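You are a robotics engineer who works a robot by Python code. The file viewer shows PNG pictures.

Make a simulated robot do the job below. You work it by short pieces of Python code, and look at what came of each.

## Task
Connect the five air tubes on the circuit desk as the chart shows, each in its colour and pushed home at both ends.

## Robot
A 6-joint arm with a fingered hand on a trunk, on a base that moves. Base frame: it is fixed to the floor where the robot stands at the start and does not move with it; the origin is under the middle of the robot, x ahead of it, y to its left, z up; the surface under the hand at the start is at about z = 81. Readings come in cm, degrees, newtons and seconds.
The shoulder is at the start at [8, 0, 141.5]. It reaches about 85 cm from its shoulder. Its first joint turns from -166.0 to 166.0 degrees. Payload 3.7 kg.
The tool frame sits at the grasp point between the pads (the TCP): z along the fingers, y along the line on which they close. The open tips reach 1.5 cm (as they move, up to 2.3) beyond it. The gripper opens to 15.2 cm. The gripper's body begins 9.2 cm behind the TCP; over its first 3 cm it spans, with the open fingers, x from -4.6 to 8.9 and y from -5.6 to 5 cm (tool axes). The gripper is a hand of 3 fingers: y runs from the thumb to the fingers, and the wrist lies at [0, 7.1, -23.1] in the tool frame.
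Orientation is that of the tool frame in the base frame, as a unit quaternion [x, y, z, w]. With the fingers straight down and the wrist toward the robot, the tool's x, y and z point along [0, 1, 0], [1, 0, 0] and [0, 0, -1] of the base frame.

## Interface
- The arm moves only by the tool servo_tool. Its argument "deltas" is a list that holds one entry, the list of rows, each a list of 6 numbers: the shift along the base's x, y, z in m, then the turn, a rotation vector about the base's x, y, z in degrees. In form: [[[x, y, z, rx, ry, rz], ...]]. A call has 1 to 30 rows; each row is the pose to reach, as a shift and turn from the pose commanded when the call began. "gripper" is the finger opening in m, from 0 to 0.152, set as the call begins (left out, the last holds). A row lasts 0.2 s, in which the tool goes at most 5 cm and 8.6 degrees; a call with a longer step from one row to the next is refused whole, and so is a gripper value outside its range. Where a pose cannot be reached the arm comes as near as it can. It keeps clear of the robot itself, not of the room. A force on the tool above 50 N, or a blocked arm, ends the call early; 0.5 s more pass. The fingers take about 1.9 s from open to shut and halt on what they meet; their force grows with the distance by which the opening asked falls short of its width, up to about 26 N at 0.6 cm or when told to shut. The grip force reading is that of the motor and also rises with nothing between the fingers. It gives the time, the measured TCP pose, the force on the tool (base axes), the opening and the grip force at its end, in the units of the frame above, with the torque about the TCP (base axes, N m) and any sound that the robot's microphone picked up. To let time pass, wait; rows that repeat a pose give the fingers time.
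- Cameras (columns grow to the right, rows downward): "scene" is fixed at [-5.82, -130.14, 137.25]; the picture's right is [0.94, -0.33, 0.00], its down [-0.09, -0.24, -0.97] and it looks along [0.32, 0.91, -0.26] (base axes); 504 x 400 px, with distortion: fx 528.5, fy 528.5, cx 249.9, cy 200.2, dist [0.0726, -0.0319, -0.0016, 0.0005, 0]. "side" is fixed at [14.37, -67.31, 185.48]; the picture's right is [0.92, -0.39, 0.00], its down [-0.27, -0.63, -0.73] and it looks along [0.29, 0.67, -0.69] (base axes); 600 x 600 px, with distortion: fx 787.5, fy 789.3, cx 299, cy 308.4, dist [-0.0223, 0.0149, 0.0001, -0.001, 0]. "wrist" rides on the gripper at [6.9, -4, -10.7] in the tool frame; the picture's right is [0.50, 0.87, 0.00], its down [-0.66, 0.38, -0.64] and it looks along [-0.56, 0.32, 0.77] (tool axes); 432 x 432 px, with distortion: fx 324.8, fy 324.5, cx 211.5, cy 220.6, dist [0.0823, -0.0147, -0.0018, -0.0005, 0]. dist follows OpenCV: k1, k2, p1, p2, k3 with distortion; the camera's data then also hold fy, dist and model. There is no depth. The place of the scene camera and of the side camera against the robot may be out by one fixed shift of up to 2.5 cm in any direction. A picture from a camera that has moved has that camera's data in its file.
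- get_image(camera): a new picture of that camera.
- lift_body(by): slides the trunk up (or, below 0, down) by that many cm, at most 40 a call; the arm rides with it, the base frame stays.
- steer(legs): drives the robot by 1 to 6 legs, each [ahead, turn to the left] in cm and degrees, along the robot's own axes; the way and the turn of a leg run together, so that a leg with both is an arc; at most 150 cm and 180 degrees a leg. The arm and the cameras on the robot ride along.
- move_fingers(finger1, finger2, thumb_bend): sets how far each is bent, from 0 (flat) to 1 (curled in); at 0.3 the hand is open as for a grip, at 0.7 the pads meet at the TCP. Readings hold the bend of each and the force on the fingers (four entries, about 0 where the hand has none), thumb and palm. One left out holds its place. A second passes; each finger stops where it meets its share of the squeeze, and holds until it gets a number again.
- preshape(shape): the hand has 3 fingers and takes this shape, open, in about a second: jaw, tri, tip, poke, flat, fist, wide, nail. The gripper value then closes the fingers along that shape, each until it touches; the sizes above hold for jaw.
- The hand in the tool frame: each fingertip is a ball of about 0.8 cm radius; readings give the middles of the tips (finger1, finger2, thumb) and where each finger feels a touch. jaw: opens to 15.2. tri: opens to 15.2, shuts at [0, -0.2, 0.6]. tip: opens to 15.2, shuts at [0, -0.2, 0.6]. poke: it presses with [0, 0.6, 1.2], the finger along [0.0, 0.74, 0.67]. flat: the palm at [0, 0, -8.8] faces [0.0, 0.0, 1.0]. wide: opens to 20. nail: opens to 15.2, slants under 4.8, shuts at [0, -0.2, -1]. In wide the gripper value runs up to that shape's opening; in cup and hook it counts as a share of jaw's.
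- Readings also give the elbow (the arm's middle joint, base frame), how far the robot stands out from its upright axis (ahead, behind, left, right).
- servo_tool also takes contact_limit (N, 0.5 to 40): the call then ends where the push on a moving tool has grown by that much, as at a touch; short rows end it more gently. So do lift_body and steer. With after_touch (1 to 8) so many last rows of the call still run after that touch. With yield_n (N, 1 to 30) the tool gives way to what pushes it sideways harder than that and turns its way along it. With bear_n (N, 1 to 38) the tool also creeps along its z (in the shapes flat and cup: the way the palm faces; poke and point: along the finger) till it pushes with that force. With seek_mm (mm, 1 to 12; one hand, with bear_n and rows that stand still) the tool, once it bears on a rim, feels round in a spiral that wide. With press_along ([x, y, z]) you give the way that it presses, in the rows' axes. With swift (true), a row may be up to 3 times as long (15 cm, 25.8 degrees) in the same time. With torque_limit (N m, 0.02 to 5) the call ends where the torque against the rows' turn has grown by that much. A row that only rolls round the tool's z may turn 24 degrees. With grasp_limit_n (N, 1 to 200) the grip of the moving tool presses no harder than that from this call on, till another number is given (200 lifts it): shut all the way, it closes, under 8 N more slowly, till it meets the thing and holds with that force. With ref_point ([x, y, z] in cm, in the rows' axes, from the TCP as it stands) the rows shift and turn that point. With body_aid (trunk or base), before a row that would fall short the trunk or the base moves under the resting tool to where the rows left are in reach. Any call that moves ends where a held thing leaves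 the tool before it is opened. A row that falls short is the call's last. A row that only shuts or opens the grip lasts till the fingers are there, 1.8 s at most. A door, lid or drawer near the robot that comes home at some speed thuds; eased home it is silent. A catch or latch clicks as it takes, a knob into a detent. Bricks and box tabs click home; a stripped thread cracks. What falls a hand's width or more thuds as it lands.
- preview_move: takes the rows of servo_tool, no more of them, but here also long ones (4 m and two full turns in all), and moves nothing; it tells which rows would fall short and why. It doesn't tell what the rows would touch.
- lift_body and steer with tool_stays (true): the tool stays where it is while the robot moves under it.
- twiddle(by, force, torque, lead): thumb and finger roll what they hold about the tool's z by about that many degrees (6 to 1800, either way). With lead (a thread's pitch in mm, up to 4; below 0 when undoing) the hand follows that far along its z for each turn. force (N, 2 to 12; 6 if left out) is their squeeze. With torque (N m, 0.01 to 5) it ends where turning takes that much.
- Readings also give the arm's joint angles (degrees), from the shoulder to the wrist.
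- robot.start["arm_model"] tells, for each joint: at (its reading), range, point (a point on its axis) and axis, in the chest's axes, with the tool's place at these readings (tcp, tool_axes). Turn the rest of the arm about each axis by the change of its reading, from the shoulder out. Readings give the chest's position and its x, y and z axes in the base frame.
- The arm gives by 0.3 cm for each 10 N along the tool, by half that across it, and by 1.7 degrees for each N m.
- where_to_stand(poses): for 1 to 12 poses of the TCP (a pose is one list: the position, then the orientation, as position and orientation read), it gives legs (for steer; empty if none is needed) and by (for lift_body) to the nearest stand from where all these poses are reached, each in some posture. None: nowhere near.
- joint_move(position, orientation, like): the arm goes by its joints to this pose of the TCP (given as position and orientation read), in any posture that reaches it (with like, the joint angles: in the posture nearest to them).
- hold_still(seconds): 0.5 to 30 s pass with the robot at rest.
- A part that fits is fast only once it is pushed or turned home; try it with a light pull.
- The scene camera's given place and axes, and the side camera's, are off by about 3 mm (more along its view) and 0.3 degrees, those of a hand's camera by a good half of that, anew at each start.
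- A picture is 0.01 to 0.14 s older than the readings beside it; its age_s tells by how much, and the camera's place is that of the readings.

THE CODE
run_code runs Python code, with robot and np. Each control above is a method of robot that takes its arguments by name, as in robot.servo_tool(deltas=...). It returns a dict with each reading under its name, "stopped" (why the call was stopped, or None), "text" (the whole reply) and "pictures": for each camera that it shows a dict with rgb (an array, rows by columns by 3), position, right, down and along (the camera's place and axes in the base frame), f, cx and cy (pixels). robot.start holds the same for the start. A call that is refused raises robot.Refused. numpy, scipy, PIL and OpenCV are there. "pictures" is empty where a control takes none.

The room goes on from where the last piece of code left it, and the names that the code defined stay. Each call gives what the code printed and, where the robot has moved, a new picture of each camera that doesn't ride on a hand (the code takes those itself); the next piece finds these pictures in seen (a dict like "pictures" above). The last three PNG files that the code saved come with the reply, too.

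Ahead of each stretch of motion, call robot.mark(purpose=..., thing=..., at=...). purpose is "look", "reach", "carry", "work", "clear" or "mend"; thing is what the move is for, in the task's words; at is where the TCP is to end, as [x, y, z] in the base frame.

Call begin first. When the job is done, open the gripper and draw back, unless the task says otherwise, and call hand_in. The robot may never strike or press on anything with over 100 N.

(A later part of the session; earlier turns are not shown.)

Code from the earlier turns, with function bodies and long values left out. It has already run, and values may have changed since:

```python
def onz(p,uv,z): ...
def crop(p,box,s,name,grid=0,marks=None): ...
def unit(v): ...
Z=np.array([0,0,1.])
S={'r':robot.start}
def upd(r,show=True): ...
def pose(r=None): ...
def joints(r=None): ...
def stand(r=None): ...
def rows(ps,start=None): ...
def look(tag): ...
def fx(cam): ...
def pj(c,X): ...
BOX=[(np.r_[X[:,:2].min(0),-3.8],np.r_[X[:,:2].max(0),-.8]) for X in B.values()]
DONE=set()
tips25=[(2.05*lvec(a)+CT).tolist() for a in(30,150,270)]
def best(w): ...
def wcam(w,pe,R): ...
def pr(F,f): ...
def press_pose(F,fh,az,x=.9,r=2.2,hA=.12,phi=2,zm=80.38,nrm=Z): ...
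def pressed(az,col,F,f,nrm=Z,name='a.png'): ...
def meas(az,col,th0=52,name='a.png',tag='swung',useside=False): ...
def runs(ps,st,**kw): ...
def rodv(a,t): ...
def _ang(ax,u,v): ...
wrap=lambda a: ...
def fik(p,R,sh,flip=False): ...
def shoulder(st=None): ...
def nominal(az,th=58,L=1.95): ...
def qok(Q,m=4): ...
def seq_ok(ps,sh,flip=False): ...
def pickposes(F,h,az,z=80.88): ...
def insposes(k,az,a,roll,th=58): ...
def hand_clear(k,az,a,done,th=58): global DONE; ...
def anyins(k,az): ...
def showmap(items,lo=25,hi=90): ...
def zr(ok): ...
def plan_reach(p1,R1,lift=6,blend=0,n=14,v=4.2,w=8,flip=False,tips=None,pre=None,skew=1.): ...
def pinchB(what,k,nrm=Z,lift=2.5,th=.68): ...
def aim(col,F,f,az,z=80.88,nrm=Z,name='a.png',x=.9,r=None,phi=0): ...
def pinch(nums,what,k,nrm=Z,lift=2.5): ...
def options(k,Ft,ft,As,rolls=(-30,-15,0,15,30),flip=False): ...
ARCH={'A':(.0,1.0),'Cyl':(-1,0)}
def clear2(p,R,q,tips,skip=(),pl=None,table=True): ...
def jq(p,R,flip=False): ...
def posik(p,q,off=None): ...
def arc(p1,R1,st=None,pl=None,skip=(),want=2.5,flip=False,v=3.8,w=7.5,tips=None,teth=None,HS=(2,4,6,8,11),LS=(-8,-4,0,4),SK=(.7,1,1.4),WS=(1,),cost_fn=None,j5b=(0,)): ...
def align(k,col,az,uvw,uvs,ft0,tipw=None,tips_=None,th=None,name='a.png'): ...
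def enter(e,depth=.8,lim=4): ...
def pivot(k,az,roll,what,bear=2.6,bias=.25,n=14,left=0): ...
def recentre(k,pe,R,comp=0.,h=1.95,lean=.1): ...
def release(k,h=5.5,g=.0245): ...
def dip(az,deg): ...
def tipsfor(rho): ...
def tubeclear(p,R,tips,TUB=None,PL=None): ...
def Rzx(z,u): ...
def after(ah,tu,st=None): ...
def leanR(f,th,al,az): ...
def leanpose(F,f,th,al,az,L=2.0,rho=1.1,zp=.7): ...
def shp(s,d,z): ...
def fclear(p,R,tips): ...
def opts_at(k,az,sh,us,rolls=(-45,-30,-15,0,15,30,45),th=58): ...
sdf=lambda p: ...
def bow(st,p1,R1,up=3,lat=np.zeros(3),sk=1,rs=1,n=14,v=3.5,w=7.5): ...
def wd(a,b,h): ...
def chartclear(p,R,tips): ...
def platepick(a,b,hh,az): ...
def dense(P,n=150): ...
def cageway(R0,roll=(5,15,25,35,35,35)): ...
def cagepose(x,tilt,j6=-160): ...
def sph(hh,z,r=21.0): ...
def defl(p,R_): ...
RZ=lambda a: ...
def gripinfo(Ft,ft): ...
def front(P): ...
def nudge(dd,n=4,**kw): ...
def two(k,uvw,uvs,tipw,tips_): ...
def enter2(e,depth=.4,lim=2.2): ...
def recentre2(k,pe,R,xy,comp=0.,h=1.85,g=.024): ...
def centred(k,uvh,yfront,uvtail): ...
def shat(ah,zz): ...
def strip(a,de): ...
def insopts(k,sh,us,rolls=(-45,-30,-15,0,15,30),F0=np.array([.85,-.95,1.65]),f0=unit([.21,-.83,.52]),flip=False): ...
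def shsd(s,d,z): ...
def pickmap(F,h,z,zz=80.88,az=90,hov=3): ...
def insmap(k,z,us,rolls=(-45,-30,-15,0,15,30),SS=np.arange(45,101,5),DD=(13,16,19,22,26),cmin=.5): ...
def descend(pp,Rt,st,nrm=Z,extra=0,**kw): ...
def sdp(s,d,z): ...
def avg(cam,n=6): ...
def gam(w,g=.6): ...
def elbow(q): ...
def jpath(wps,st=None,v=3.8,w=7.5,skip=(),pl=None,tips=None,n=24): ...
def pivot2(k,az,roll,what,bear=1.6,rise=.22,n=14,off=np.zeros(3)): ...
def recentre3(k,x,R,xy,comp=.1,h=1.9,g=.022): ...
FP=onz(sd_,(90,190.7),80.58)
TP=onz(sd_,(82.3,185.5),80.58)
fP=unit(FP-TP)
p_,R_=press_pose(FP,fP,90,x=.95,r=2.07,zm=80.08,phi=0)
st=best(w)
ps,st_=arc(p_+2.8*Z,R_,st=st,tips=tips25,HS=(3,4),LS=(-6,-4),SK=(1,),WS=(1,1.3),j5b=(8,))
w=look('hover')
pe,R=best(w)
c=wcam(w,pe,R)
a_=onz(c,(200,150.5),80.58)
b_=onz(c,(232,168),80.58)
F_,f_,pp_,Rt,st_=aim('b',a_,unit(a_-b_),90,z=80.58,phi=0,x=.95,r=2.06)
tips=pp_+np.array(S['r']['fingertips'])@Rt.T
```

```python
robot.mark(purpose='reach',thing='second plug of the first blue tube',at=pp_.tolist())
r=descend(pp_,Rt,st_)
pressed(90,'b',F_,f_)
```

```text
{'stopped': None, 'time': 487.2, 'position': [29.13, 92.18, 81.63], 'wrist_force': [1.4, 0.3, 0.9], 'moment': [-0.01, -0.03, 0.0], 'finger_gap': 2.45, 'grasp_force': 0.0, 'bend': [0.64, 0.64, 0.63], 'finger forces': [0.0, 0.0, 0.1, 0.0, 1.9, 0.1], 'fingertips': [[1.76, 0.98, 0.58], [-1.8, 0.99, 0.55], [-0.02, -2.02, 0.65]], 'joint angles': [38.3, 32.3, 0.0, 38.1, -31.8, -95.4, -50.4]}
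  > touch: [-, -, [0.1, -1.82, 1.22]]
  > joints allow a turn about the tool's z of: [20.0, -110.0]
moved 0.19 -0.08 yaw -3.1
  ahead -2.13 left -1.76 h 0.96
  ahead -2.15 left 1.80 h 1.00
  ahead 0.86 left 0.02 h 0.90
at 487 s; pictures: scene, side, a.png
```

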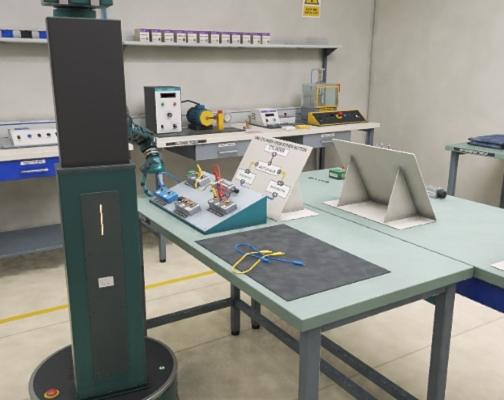

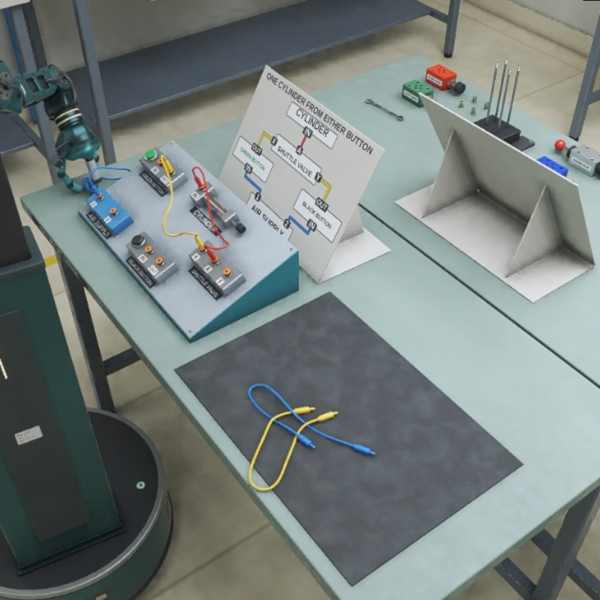

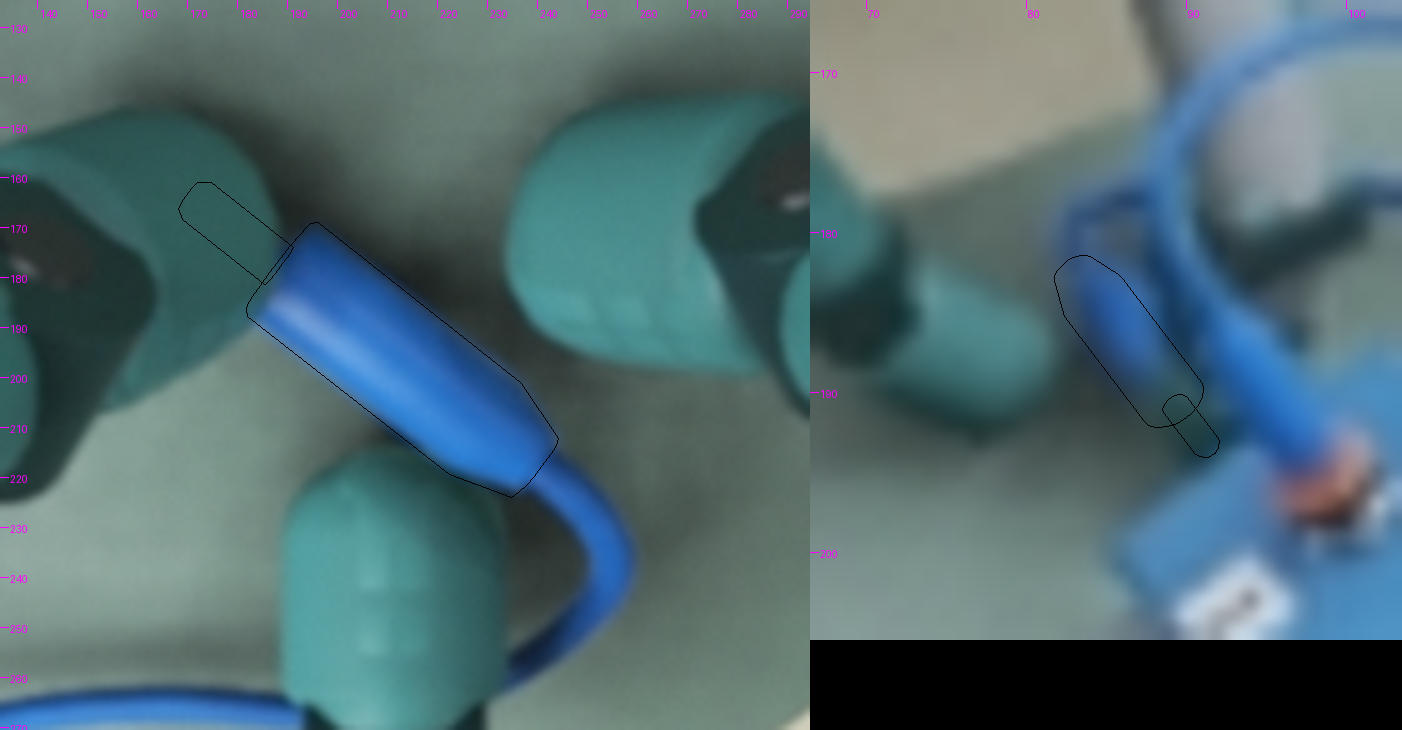

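```python
r=pinch(dict(finger1=.685,finger2=.712),'first blue tube to GREEN BUTTON IN','Gin')
```

```text
{'stopped': None, 'time': 488.4, 'position': [29.23, 92.33, 81.69], 'wrist_force': [0.7, 0.6, 2.9], 'moment': [-0.03, -0.01, 0.03], 'finger_gap': 1.45, 'grasp_force': 8.3, 'bend': [0.67, 0.67, 0.64], 'finger forces': [6.0, 6.9, 0.0, 0.0, 3.3, 0.1], 'fingertips': [[1.24, 0.71, 0.7], [-0.91, 0.65, 0.79], [-0.02, -2.13, 0.75]], 'joint angles': [38.2, 32.4, 0.0, 38.2, -31.9, -95.5, -50.4]}
  > mean force: [0.37, -0.01, 2.83]
  > touch: [[0.55, 0.68, 0.63], [-0.52, 0.64, 0.69], [0.01, -1.83, 1.21]]
{'stopped': None, 'time': 489.6, 'position': [29.13, 92.35, 84.01], 'wrist_force': [-0.1, 0.1, -1.5], 'moment': [0.02, 0.02, 0.0], 'finger_gap': 1.58, 'grasp_force': 7.1, 'bend': [0.66, 0.69, 0.64], 'finger forces': [7.4, 7.0, 0.0, 0.0, 0.3, 0.2], 'fingertips': [[1.29, 0.65, 0.72], [-0.84, 0.48, 0.74], [0.11, -2.01, 0.67]], 'joint angles': [38.2, 29.4, 0.0, 49.2, -32.4, -102.3, -54.7]}
  > touch: [[0.71, 0.58, 0.71], [-0.37, 0.64, 0.69], [0.15, -1.26, 0.89]]
  > joints allow a turn about the tool's z of: [230.0, -110.0]
at 490 s; pictures: scene, side, b.png
```

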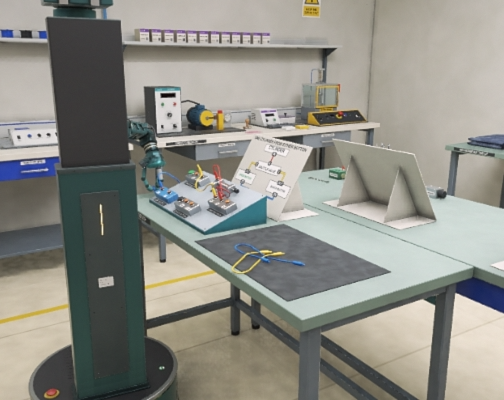

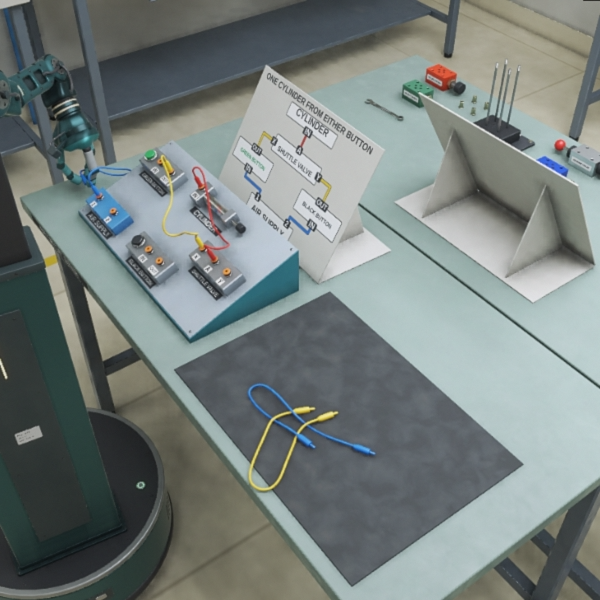

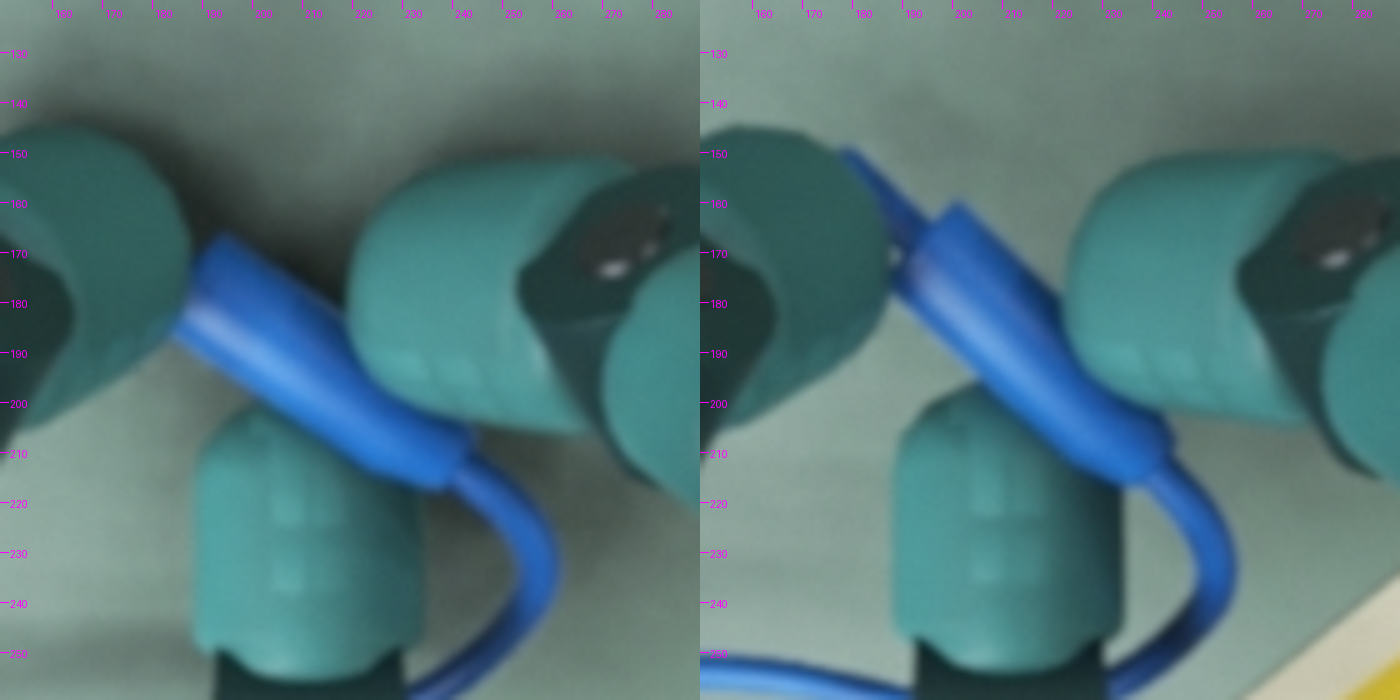

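```python
r=upd(robot.move_fingers(thumb_bend=.68))
Ft,ft=meas(90,'b',54);gripinfo(Ft,ft)
print(insopts('Gin',shoulder(),range(120,181,15),F0=Ft,f0=ft))
```

```text
{'stopped': None, 'time': 490.6, 'position': [29.14, 92.36, 84.03], 'wrist_force': [-0.4, 0.2, 0.1], 'moment': [0.02, -0.03, -0.01], 'finger_gap': 0.43, 'grasp_force': 9.1, 'bend': [0.66, 0.69, 0.69], 'finger forces': [7.4, 6.7, 0.0, 0.1, 3.3, 0.1], 'fingertips': [[1.3, 0.65, 0.78], [-0.84, 0.48, 0.74], [0.01, -0.58, 0.39]], 'joint angles': [38.2, 29.4, 0.0, 49.2, -32.4, -102.3, -54.7]}
  > mean force: [-0.01, 0.17, -0.24]
  > touch: [[0.69, 0.71, 0.79], [-0.25, 0.52, 0.67], [0.08, -0.2, 0.97]]
mid [0.22 0.61 0.73] via [0.13 0.05 1.34]
F [ 0.37 -0.72  2.01] tip [ 0.46 -1.32  2.6 ] theta 45.6 az -80.9 L 1.85 off [0.06 0.03 0.02]
ahead of sleeve front -1.72 lateral 1.14
ahead of sleeve front -1.87 lateral 1.00
ahead of sleeve front -1.27 lateral 1.07
['u120 j3=87 j6=83 r(-45, -15) c0.7', 'u135 j3=92 j6=67 r(-45, -30) c1.5', 'u150 j3=97 j6=51 r(-45, -45) c1.7']
at 491 s; pictures: scene, side, a.png
```

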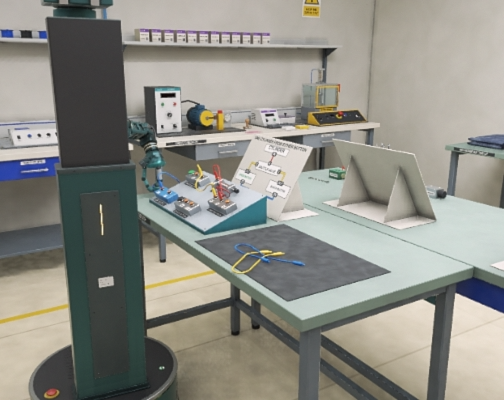

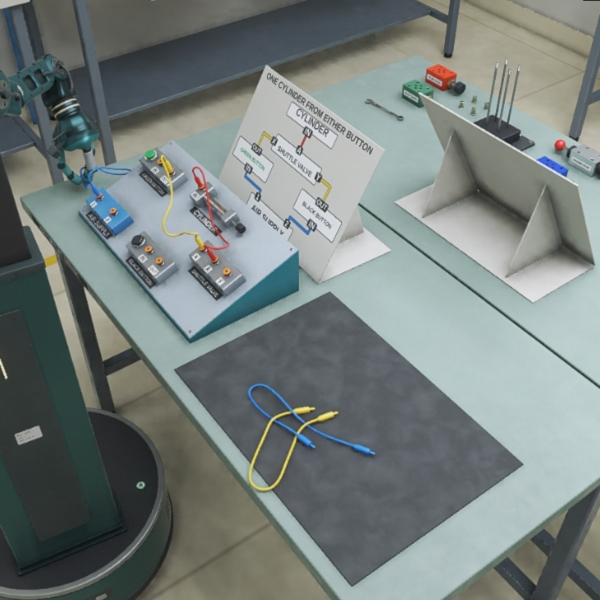

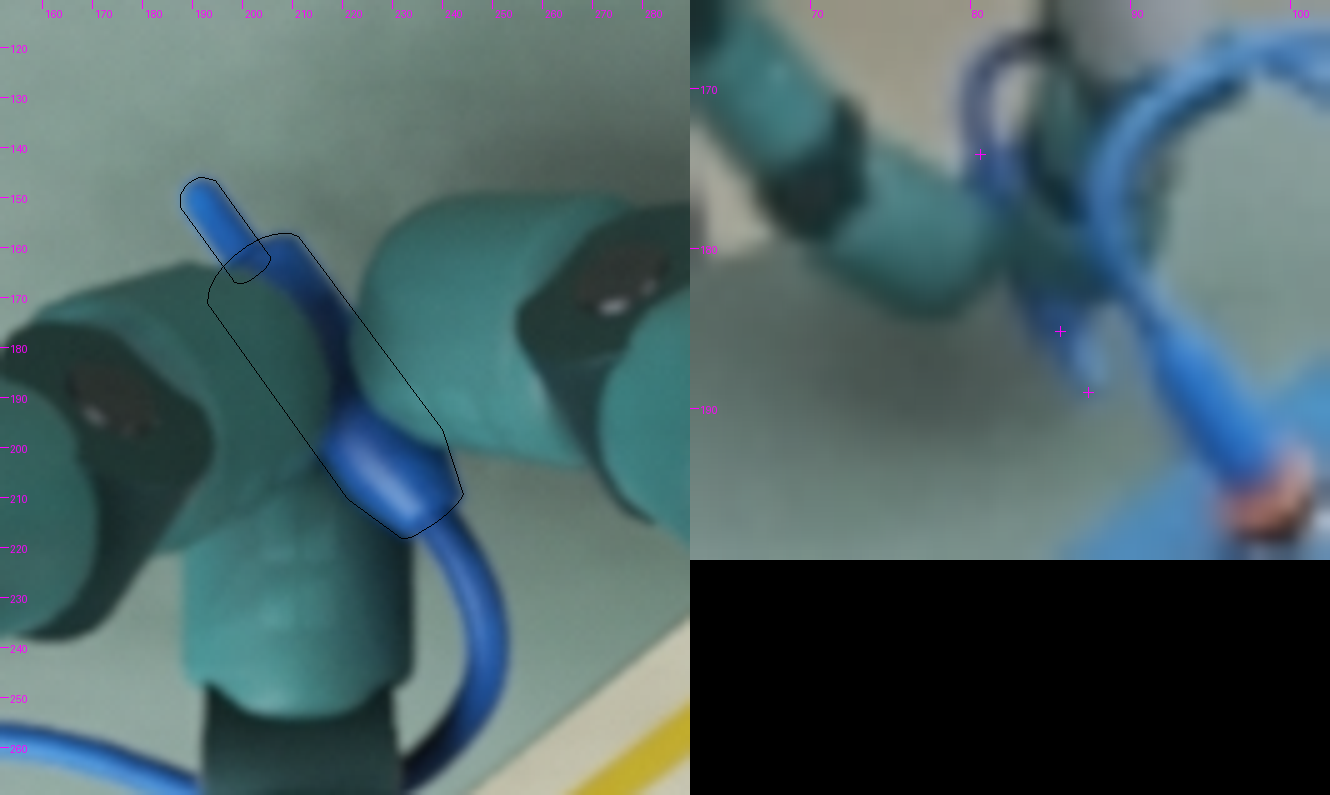

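```python
r=upd(robot.move_fingers(thumb_bend=.655))
Ft,ft=meas(90,'b',48);gripinfo(Ft,ft)
```

```text
{'stopped': None, 'time': 491.6, 'position': [29.14, 92.36, 84.03], 'wrist_force': [-0.9, 0.5, 0.2], 'moment': [0.01, 0.01, -0.02], 'finger_gap': 0.99, 'grasp_force': 7.8, 'bend': [0.67, 0.68, 0.65], 'finger forces': [7.5, 7.5, 0.0, 0.0, 0.0, 0.0], 'fingertips': [[1.19, 0.69, 0.61], [-0.84, 0.48, 0.74], [0.06, -1.42, 0.4]], 'joint angles': [38.2, 29.4, 0.0, 49.2, -32.4, -102.3, -54.7]}
  > mean force: [0.18, -0.15, -0.33]
  > touch: [[0.68, 0.6, 0.55], [-0.4, 0.62, 0.62], -]
mid [0.14 0.61 0.58] via None
F [ 0.38 -0.86  1.76] tip [ 0.51 -1.51  2.29] theta 51.4 az -78.4 L 1.90 off [0.06 0.02 0.01]
ahead of sleeve front -1.78 lateral 1.10
ahead of sleeve front -1.86 lateral 0.94
ahead of sleeve front -0.47 lateral 1.43
at 492 s; pictures: scene, side, a.png
```

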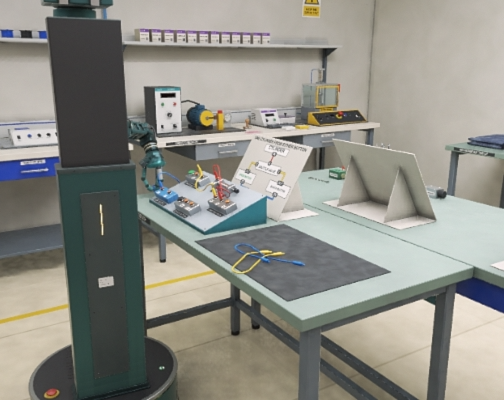

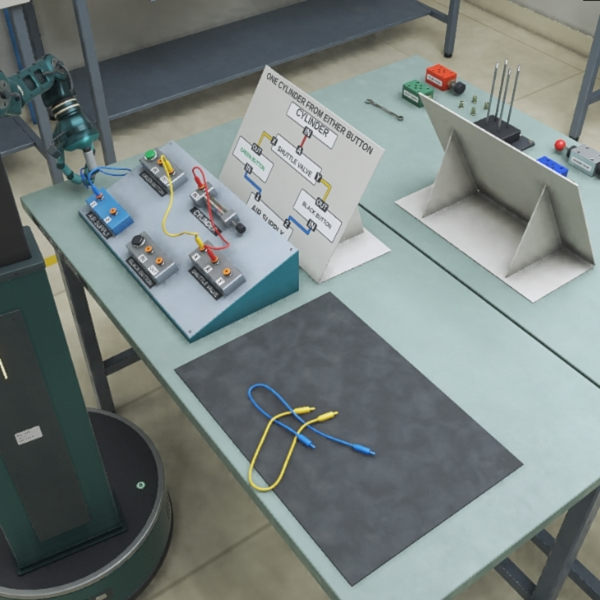

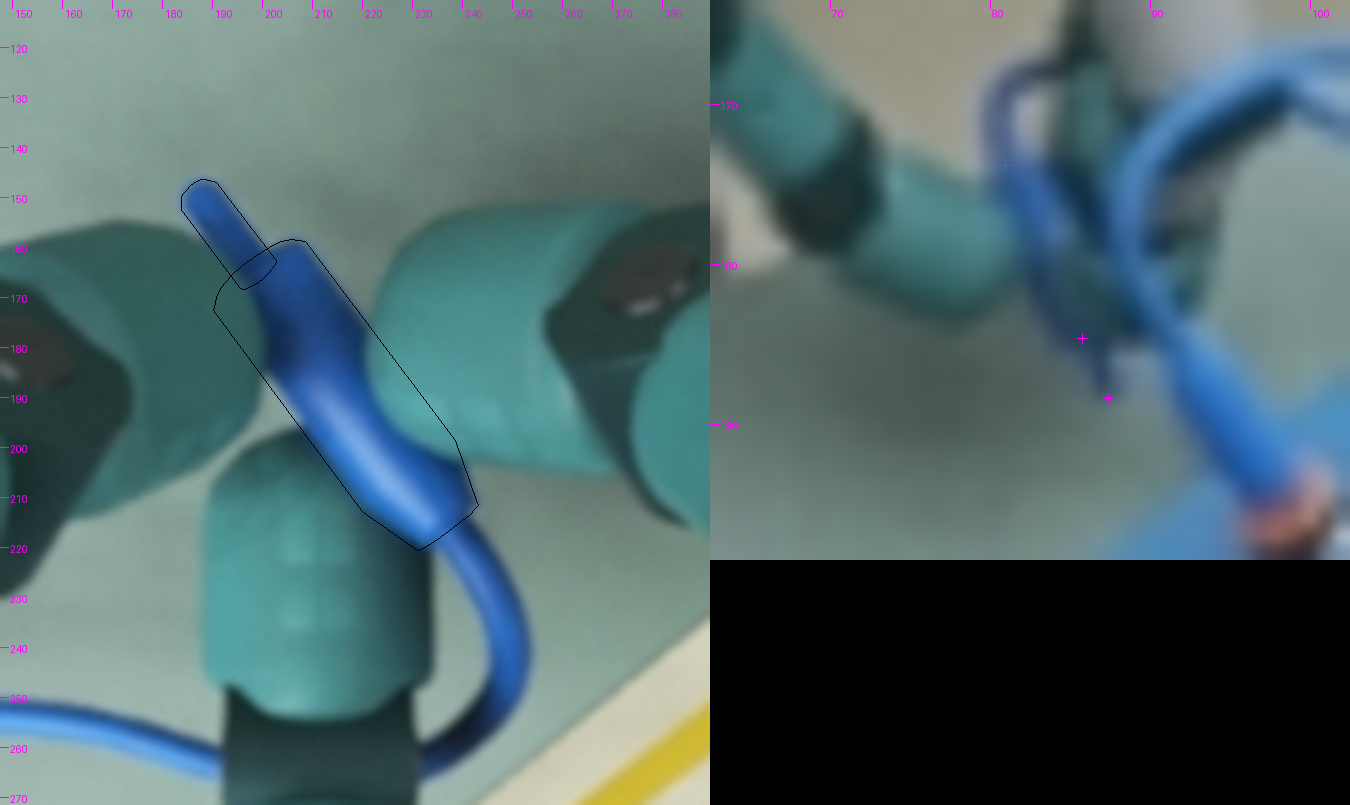

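```python
import inspect
k='Gin'
print(pose(), joints(), stand(), shoulder())
print(Ft,ft,DONE,ARCH)
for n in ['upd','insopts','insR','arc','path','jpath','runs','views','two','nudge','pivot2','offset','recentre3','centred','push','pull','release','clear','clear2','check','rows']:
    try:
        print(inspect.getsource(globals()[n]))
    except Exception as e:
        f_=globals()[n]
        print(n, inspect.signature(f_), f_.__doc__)
```

```text
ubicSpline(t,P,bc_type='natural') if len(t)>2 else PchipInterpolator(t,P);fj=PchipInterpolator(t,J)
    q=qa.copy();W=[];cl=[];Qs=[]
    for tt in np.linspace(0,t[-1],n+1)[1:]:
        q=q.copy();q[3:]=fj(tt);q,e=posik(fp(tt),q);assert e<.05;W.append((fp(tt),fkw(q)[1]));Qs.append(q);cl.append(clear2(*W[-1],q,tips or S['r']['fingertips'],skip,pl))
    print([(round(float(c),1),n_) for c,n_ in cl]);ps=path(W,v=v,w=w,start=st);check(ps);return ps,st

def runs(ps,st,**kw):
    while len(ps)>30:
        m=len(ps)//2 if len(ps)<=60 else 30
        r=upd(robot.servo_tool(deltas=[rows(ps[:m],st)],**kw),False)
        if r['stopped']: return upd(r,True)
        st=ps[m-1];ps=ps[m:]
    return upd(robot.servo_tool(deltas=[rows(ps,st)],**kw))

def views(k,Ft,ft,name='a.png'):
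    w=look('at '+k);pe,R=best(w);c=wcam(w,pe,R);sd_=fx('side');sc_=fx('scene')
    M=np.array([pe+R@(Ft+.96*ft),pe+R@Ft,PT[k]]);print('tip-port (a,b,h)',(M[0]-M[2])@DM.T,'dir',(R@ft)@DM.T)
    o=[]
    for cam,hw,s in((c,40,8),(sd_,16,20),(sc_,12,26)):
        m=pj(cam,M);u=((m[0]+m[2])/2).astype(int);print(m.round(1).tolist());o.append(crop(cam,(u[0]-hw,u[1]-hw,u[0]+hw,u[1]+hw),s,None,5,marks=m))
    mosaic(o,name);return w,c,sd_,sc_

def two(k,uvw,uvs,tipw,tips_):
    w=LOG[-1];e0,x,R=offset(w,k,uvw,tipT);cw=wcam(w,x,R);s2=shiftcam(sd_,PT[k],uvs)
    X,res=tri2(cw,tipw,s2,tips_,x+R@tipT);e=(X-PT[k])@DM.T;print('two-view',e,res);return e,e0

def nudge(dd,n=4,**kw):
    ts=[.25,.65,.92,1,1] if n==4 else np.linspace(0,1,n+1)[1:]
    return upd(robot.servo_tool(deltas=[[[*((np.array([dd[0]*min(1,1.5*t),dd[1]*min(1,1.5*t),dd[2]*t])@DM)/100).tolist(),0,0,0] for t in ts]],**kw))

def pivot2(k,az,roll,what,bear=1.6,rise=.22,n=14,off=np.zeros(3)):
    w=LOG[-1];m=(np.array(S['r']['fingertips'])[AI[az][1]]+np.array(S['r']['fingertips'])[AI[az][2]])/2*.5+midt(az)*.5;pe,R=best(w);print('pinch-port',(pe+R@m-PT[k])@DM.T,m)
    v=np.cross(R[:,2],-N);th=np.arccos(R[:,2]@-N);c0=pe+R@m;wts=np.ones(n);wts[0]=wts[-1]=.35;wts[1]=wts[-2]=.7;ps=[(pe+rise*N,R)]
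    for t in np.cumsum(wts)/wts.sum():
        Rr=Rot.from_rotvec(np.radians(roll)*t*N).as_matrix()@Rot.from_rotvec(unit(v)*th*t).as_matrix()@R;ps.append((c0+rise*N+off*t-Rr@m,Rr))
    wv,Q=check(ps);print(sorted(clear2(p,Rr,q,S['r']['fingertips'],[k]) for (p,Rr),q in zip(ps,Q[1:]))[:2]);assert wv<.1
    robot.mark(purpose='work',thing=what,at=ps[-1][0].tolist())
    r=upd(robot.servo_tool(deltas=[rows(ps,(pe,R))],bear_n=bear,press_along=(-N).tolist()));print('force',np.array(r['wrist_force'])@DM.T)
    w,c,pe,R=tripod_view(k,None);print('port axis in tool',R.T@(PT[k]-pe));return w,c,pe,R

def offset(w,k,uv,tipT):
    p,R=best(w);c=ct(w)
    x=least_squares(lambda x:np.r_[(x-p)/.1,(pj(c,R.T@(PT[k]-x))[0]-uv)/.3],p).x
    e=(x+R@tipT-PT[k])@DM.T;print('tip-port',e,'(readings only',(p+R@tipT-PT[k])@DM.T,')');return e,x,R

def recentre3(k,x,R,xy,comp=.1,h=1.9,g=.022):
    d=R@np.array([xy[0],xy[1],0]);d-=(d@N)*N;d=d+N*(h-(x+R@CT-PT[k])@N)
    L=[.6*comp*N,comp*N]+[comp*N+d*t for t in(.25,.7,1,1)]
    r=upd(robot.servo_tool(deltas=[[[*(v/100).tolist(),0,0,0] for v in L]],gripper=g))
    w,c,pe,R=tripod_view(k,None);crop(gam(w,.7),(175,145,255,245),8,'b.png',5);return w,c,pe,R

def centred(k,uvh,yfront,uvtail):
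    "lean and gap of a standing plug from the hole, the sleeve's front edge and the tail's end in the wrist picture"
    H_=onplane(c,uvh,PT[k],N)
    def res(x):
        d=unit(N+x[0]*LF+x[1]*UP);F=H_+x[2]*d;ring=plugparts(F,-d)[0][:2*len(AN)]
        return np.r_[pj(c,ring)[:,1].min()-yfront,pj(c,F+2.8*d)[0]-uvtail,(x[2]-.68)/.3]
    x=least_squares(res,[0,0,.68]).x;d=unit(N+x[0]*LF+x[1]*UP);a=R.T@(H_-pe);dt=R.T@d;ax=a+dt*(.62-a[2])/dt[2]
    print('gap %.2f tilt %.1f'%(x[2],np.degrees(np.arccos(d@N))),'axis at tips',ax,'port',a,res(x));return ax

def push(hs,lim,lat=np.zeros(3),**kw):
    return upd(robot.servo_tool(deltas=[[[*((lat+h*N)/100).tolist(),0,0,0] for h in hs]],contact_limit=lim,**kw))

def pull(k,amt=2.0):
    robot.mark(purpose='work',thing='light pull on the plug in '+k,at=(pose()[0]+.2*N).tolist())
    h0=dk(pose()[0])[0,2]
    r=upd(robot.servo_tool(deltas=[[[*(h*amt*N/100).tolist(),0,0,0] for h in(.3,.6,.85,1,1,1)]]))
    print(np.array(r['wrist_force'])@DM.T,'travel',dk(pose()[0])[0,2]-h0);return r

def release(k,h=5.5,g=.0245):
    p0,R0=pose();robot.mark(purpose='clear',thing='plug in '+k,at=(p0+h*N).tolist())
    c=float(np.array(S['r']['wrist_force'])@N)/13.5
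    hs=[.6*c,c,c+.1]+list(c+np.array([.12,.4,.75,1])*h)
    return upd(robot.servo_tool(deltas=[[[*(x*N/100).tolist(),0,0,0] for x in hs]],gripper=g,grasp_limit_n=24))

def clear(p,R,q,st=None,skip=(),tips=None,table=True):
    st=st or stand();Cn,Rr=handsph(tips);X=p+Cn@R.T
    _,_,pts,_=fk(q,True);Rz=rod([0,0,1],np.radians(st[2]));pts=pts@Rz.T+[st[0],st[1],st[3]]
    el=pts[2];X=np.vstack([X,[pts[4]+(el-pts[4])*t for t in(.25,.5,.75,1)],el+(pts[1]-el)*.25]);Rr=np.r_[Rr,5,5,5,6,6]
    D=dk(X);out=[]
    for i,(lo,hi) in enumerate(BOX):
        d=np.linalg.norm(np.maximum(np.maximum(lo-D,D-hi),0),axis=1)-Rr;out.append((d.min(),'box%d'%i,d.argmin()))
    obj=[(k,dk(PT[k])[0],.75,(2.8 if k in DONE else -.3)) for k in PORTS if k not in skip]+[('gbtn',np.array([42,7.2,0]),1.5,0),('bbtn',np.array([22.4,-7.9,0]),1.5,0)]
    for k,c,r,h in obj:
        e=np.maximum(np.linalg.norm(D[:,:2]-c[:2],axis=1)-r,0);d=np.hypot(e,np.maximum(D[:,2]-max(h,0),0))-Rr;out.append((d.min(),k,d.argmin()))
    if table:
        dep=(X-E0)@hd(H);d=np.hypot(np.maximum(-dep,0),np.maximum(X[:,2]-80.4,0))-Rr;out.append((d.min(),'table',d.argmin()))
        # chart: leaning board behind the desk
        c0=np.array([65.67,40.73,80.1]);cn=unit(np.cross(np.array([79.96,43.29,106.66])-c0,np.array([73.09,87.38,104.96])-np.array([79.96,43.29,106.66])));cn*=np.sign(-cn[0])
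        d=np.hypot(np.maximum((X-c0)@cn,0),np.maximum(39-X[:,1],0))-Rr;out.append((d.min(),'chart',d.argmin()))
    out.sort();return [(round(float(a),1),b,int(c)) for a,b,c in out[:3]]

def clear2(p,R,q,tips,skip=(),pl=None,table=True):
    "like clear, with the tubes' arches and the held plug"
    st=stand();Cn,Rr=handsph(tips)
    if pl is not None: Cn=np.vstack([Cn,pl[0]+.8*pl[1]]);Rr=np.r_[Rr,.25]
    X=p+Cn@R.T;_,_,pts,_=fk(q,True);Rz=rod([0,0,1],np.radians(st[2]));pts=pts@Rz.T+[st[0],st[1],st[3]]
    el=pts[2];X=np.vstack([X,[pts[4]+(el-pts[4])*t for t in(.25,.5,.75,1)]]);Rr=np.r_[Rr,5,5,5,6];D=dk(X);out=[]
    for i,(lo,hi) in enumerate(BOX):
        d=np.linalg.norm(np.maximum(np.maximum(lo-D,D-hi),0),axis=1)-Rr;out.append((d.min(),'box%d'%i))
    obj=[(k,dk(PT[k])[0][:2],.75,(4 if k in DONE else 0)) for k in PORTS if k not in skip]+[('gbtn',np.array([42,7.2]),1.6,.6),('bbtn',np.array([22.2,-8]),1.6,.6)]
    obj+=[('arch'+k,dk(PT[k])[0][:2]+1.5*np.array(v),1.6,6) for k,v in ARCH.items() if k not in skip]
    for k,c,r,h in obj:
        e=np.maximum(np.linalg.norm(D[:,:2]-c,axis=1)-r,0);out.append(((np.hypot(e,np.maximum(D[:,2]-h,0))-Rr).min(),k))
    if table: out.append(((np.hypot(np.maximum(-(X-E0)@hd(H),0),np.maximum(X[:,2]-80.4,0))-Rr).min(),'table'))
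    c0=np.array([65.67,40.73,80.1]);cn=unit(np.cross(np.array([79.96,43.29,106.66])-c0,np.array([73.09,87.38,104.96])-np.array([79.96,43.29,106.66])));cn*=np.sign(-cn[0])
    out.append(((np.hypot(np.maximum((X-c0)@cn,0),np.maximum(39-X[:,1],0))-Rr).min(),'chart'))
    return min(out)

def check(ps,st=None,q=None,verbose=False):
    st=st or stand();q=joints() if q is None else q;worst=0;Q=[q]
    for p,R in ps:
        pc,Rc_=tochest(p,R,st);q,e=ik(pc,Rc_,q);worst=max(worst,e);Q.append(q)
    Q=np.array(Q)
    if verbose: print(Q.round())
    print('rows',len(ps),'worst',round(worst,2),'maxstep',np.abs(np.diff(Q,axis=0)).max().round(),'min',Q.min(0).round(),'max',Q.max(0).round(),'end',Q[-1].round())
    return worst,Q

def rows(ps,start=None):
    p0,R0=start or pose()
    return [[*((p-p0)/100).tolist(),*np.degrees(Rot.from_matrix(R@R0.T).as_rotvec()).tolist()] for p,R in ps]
at 492 s; pictures: none, as the robot has not moved
```

```python
print(pose(), joints(), stand(), shoulder())
print(Ft,ft,DONE,ARCH,BOX)
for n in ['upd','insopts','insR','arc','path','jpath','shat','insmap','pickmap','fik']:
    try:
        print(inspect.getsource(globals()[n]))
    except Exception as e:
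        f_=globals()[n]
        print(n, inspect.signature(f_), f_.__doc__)
```

```text
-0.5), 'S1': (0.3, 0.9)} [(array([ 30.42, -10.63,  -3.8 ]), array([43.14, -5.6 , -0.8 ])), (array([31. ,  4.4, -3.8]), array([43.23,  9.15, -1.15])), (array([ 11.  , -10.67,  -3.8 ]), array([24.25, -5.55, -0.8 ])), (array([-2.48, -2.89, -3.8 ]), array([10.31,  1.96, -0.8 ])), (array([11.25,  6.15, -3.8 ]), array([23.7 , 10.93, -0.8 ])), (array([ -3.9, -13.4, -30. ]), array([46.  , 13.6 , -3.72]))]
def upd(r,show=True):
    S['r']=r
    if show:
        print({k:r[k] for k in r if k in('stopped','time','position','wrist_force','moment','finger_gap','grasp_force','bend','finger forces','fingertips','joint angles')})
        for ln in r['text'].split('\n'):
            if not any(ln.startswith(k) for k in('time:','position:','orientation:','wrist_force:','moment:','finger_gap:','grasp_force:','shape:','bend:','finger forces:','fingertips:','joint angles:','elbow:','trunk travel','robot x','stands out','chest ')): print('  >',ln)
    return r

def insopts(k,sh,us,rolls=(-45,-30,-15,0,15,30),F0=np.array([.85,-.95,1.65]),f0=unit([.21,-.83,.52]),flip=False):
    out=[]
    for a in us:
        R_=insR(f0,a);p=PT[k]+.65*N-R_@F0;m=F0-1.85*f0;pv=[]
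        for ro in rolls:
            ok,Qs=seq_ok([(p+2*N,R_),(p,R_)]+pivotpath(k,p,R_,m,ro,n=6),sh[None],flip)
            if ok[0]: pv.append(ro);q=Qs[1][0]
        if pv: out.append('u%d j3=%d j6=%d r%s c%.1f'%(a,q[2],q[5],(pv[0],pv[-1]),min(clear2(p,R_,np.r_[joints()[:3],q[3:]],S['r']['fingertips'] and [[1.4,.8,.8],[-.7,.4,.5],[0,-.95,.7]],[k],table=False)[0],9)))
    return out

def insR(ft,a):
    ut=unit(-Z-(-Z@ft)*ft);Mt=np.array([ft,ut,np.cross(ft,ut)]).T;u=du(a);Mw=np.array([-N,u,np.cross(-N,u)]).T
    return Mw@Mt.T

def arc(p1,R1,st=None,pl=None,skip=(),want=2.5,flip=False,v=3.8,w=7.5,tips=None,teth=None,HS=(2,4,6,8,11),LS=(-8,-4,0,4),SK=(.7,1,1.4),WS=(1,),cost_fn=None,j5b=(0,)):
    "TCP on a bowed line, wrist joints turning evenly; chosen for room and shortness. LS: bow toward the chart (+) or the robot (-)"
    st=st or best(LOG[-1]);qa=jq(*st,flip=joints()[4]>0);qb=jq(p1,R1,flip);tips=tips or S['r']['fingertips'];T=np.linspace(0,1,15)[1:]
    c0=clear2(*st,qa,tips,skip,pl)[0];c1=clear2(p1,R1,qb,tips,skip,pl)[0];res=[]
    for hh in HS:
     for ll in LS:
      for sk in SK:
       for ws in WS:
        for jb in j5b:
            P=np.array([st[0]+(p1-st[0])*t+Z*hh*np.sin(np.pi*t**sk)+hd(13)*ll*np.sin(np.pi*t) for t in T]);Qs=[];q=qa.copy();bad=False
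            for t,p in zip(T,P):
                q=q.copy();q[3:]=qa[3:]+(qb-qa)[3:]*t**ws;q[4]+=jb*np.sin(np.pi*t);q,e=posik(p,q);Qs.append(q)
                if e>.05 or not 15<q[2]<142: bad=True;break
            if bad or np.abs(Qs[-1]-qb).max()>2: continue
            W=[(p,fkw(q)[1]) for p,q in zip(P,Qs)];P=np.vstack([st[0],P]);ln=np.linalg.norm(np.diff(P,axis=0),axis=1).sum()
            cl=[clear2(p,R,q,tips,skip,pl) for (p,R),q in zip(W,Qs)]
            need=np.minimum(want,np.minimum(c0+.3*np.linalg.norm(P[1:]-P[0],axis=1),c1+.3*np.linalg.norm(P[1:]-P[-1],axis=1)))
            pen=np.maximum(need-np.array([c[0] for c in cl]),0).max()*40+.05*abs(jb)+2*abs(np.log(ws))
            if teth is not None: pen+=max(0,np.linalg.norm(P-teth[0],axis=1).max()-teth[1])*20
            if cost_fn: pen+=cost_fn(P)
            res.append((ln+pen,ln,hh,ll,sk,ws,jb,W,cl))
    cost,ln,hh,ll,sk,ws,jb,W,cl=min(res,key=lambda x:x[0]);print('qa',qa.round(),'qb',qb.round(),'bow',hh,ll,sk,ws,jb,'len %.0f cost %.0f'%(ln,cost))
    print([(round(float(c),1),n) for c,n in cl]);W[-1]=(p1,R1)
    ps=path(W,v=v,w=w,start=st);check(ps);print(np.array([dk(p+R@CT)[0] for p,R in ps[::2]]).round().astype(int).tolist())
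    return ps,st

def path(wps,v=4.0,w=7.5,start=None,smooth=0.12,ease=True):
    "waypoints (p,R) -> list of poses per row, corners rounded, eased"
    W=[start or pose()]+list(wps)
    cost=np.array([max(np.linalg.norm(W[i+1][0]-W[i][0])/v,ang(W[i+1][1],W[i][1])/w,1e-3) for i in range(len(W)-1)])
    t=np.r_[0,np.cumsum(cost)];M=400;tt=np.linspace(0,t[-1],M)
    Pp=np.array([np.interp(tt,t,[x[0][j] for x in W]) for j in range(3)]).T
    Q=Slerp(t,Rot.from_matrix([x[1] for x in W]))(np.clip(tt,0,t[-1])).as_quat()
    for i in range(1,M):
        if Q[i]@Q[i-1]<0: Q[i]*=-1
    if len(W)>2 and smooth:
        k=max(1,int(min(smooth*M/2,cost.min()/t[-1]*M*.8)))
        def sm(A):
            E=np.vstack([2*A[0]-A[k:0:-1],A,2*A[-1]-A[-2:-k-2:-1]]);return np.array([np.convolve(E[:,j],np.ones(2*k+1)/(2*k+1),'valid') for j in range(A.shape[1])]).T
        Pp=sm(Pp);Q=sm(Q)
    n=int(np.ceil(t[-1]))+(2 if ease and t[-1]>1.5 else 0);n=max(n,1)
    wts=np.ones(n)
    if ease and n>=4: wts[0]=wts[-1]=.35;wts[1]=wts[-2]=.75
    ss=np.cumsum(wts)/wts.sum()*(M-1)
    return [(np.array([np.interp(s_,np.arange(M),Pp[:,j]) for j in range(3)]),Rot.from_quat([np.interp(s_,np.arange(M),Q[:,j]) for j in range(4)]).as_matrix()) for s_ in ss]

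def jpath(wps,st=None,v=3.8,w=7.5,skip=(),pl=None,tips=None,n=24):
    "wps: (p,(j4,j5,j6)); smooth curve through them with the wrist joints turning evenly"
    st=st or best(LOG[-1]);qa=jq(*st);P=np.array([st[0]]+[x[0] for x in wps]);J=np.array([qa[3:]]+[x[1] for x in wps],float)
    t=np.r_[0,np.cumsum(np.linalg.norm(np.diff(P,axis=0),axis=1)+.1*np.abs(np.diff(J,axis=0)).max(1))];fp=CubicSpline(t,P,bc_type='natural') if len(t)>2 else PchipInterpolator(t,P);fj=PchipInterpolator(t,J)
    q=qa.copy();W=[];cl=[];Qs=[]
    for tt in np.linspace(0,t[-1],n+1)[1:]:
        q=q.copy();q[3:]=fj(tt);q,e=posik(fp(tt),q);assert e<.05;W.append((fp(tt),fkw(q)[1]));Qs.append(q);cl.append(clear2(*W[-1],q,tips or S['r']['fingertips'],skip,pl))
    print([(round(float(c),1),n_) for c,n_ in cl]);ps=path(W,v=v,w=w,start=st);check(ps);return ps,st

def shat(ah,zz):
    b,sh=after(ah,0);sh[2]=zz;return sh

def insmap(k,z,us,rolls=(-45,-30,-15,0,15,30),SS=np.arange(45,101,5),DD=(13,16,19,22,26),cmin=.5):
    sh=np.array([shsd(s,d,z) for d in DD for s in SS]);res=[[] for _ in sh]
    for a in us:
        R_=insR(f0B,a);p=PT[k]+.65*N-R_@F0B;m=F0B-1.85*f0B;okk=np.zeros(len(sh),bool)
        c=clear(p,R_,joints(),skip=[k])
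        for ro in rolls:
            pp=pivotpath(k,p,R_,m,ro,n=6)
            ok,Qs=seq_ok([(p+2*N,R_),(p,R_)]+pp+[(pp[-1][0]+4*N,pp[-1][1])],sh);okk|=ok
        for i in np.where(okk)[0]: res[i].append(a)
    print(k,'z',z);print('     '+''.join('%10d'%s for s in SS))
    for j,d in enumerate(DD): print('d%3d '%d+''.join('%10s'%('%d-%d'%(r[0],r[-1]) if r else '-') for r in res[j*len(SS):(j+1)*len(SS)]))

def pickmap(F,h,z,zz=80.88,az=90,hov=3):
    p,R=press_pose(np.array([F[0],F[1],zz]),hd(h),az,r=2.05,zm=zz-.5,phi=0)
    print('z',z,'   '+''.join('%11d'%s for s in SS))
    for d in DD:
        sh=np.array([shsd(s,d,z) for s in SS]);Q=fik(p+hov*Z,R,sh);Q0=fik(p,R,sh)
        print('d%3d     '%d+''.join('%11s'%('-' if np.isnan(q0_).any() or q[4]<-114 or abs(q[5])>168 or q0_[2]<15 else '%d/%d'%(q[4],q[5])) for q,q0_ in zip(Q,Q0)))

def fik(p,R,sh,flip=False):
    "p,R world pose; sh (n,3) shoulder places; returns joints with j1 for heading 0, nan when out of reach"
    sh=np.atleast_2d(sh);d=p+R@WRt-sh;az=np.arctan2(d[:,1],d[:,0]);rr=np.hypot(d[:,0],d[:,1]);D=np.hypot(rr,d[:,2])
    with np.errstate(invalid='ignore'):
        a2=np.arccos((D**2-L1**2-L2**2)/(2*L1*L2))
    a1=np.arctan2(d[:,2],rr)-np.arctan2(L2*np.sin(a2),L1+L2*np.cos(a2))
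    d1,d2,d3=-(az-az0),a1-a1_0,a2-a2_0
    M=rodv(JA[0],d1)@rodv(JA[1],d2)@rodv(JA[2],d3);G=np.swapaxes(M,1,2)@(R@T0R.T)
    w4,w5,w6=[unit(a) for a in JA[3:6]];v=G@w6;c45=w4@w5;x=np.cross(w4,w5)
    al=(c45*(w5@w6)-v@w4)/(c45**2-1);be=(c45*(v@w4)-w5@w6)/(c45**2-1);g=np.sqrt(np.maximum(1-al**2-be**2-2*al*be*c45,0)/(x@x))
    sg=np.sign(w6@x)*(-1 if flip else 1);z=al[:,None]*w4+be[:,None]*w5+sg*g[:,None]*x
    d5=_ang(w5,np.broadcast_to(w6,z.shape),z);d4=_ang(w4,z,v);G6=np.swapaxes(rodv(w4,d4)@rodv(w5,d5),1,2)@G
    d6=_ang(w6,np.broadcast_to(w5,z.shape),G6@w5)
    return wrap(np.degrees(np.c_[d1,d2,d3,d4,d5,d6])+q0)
at 492 s; pictures: none, as the robot has not moved
```

```python
from PIL import Image
sd_=avg('side',4);sc_=avg('scene',4);w=robot.get_image(camera='wrist')
crop(sd_,(0,50,420,520),2.4,'a.png',50)
crop(sc_,(0,100,330,330),3,'b.png',50)
ww=fx('wrist') if False else None
```

```text
at 492 s; pictures: a.png, b.png
```

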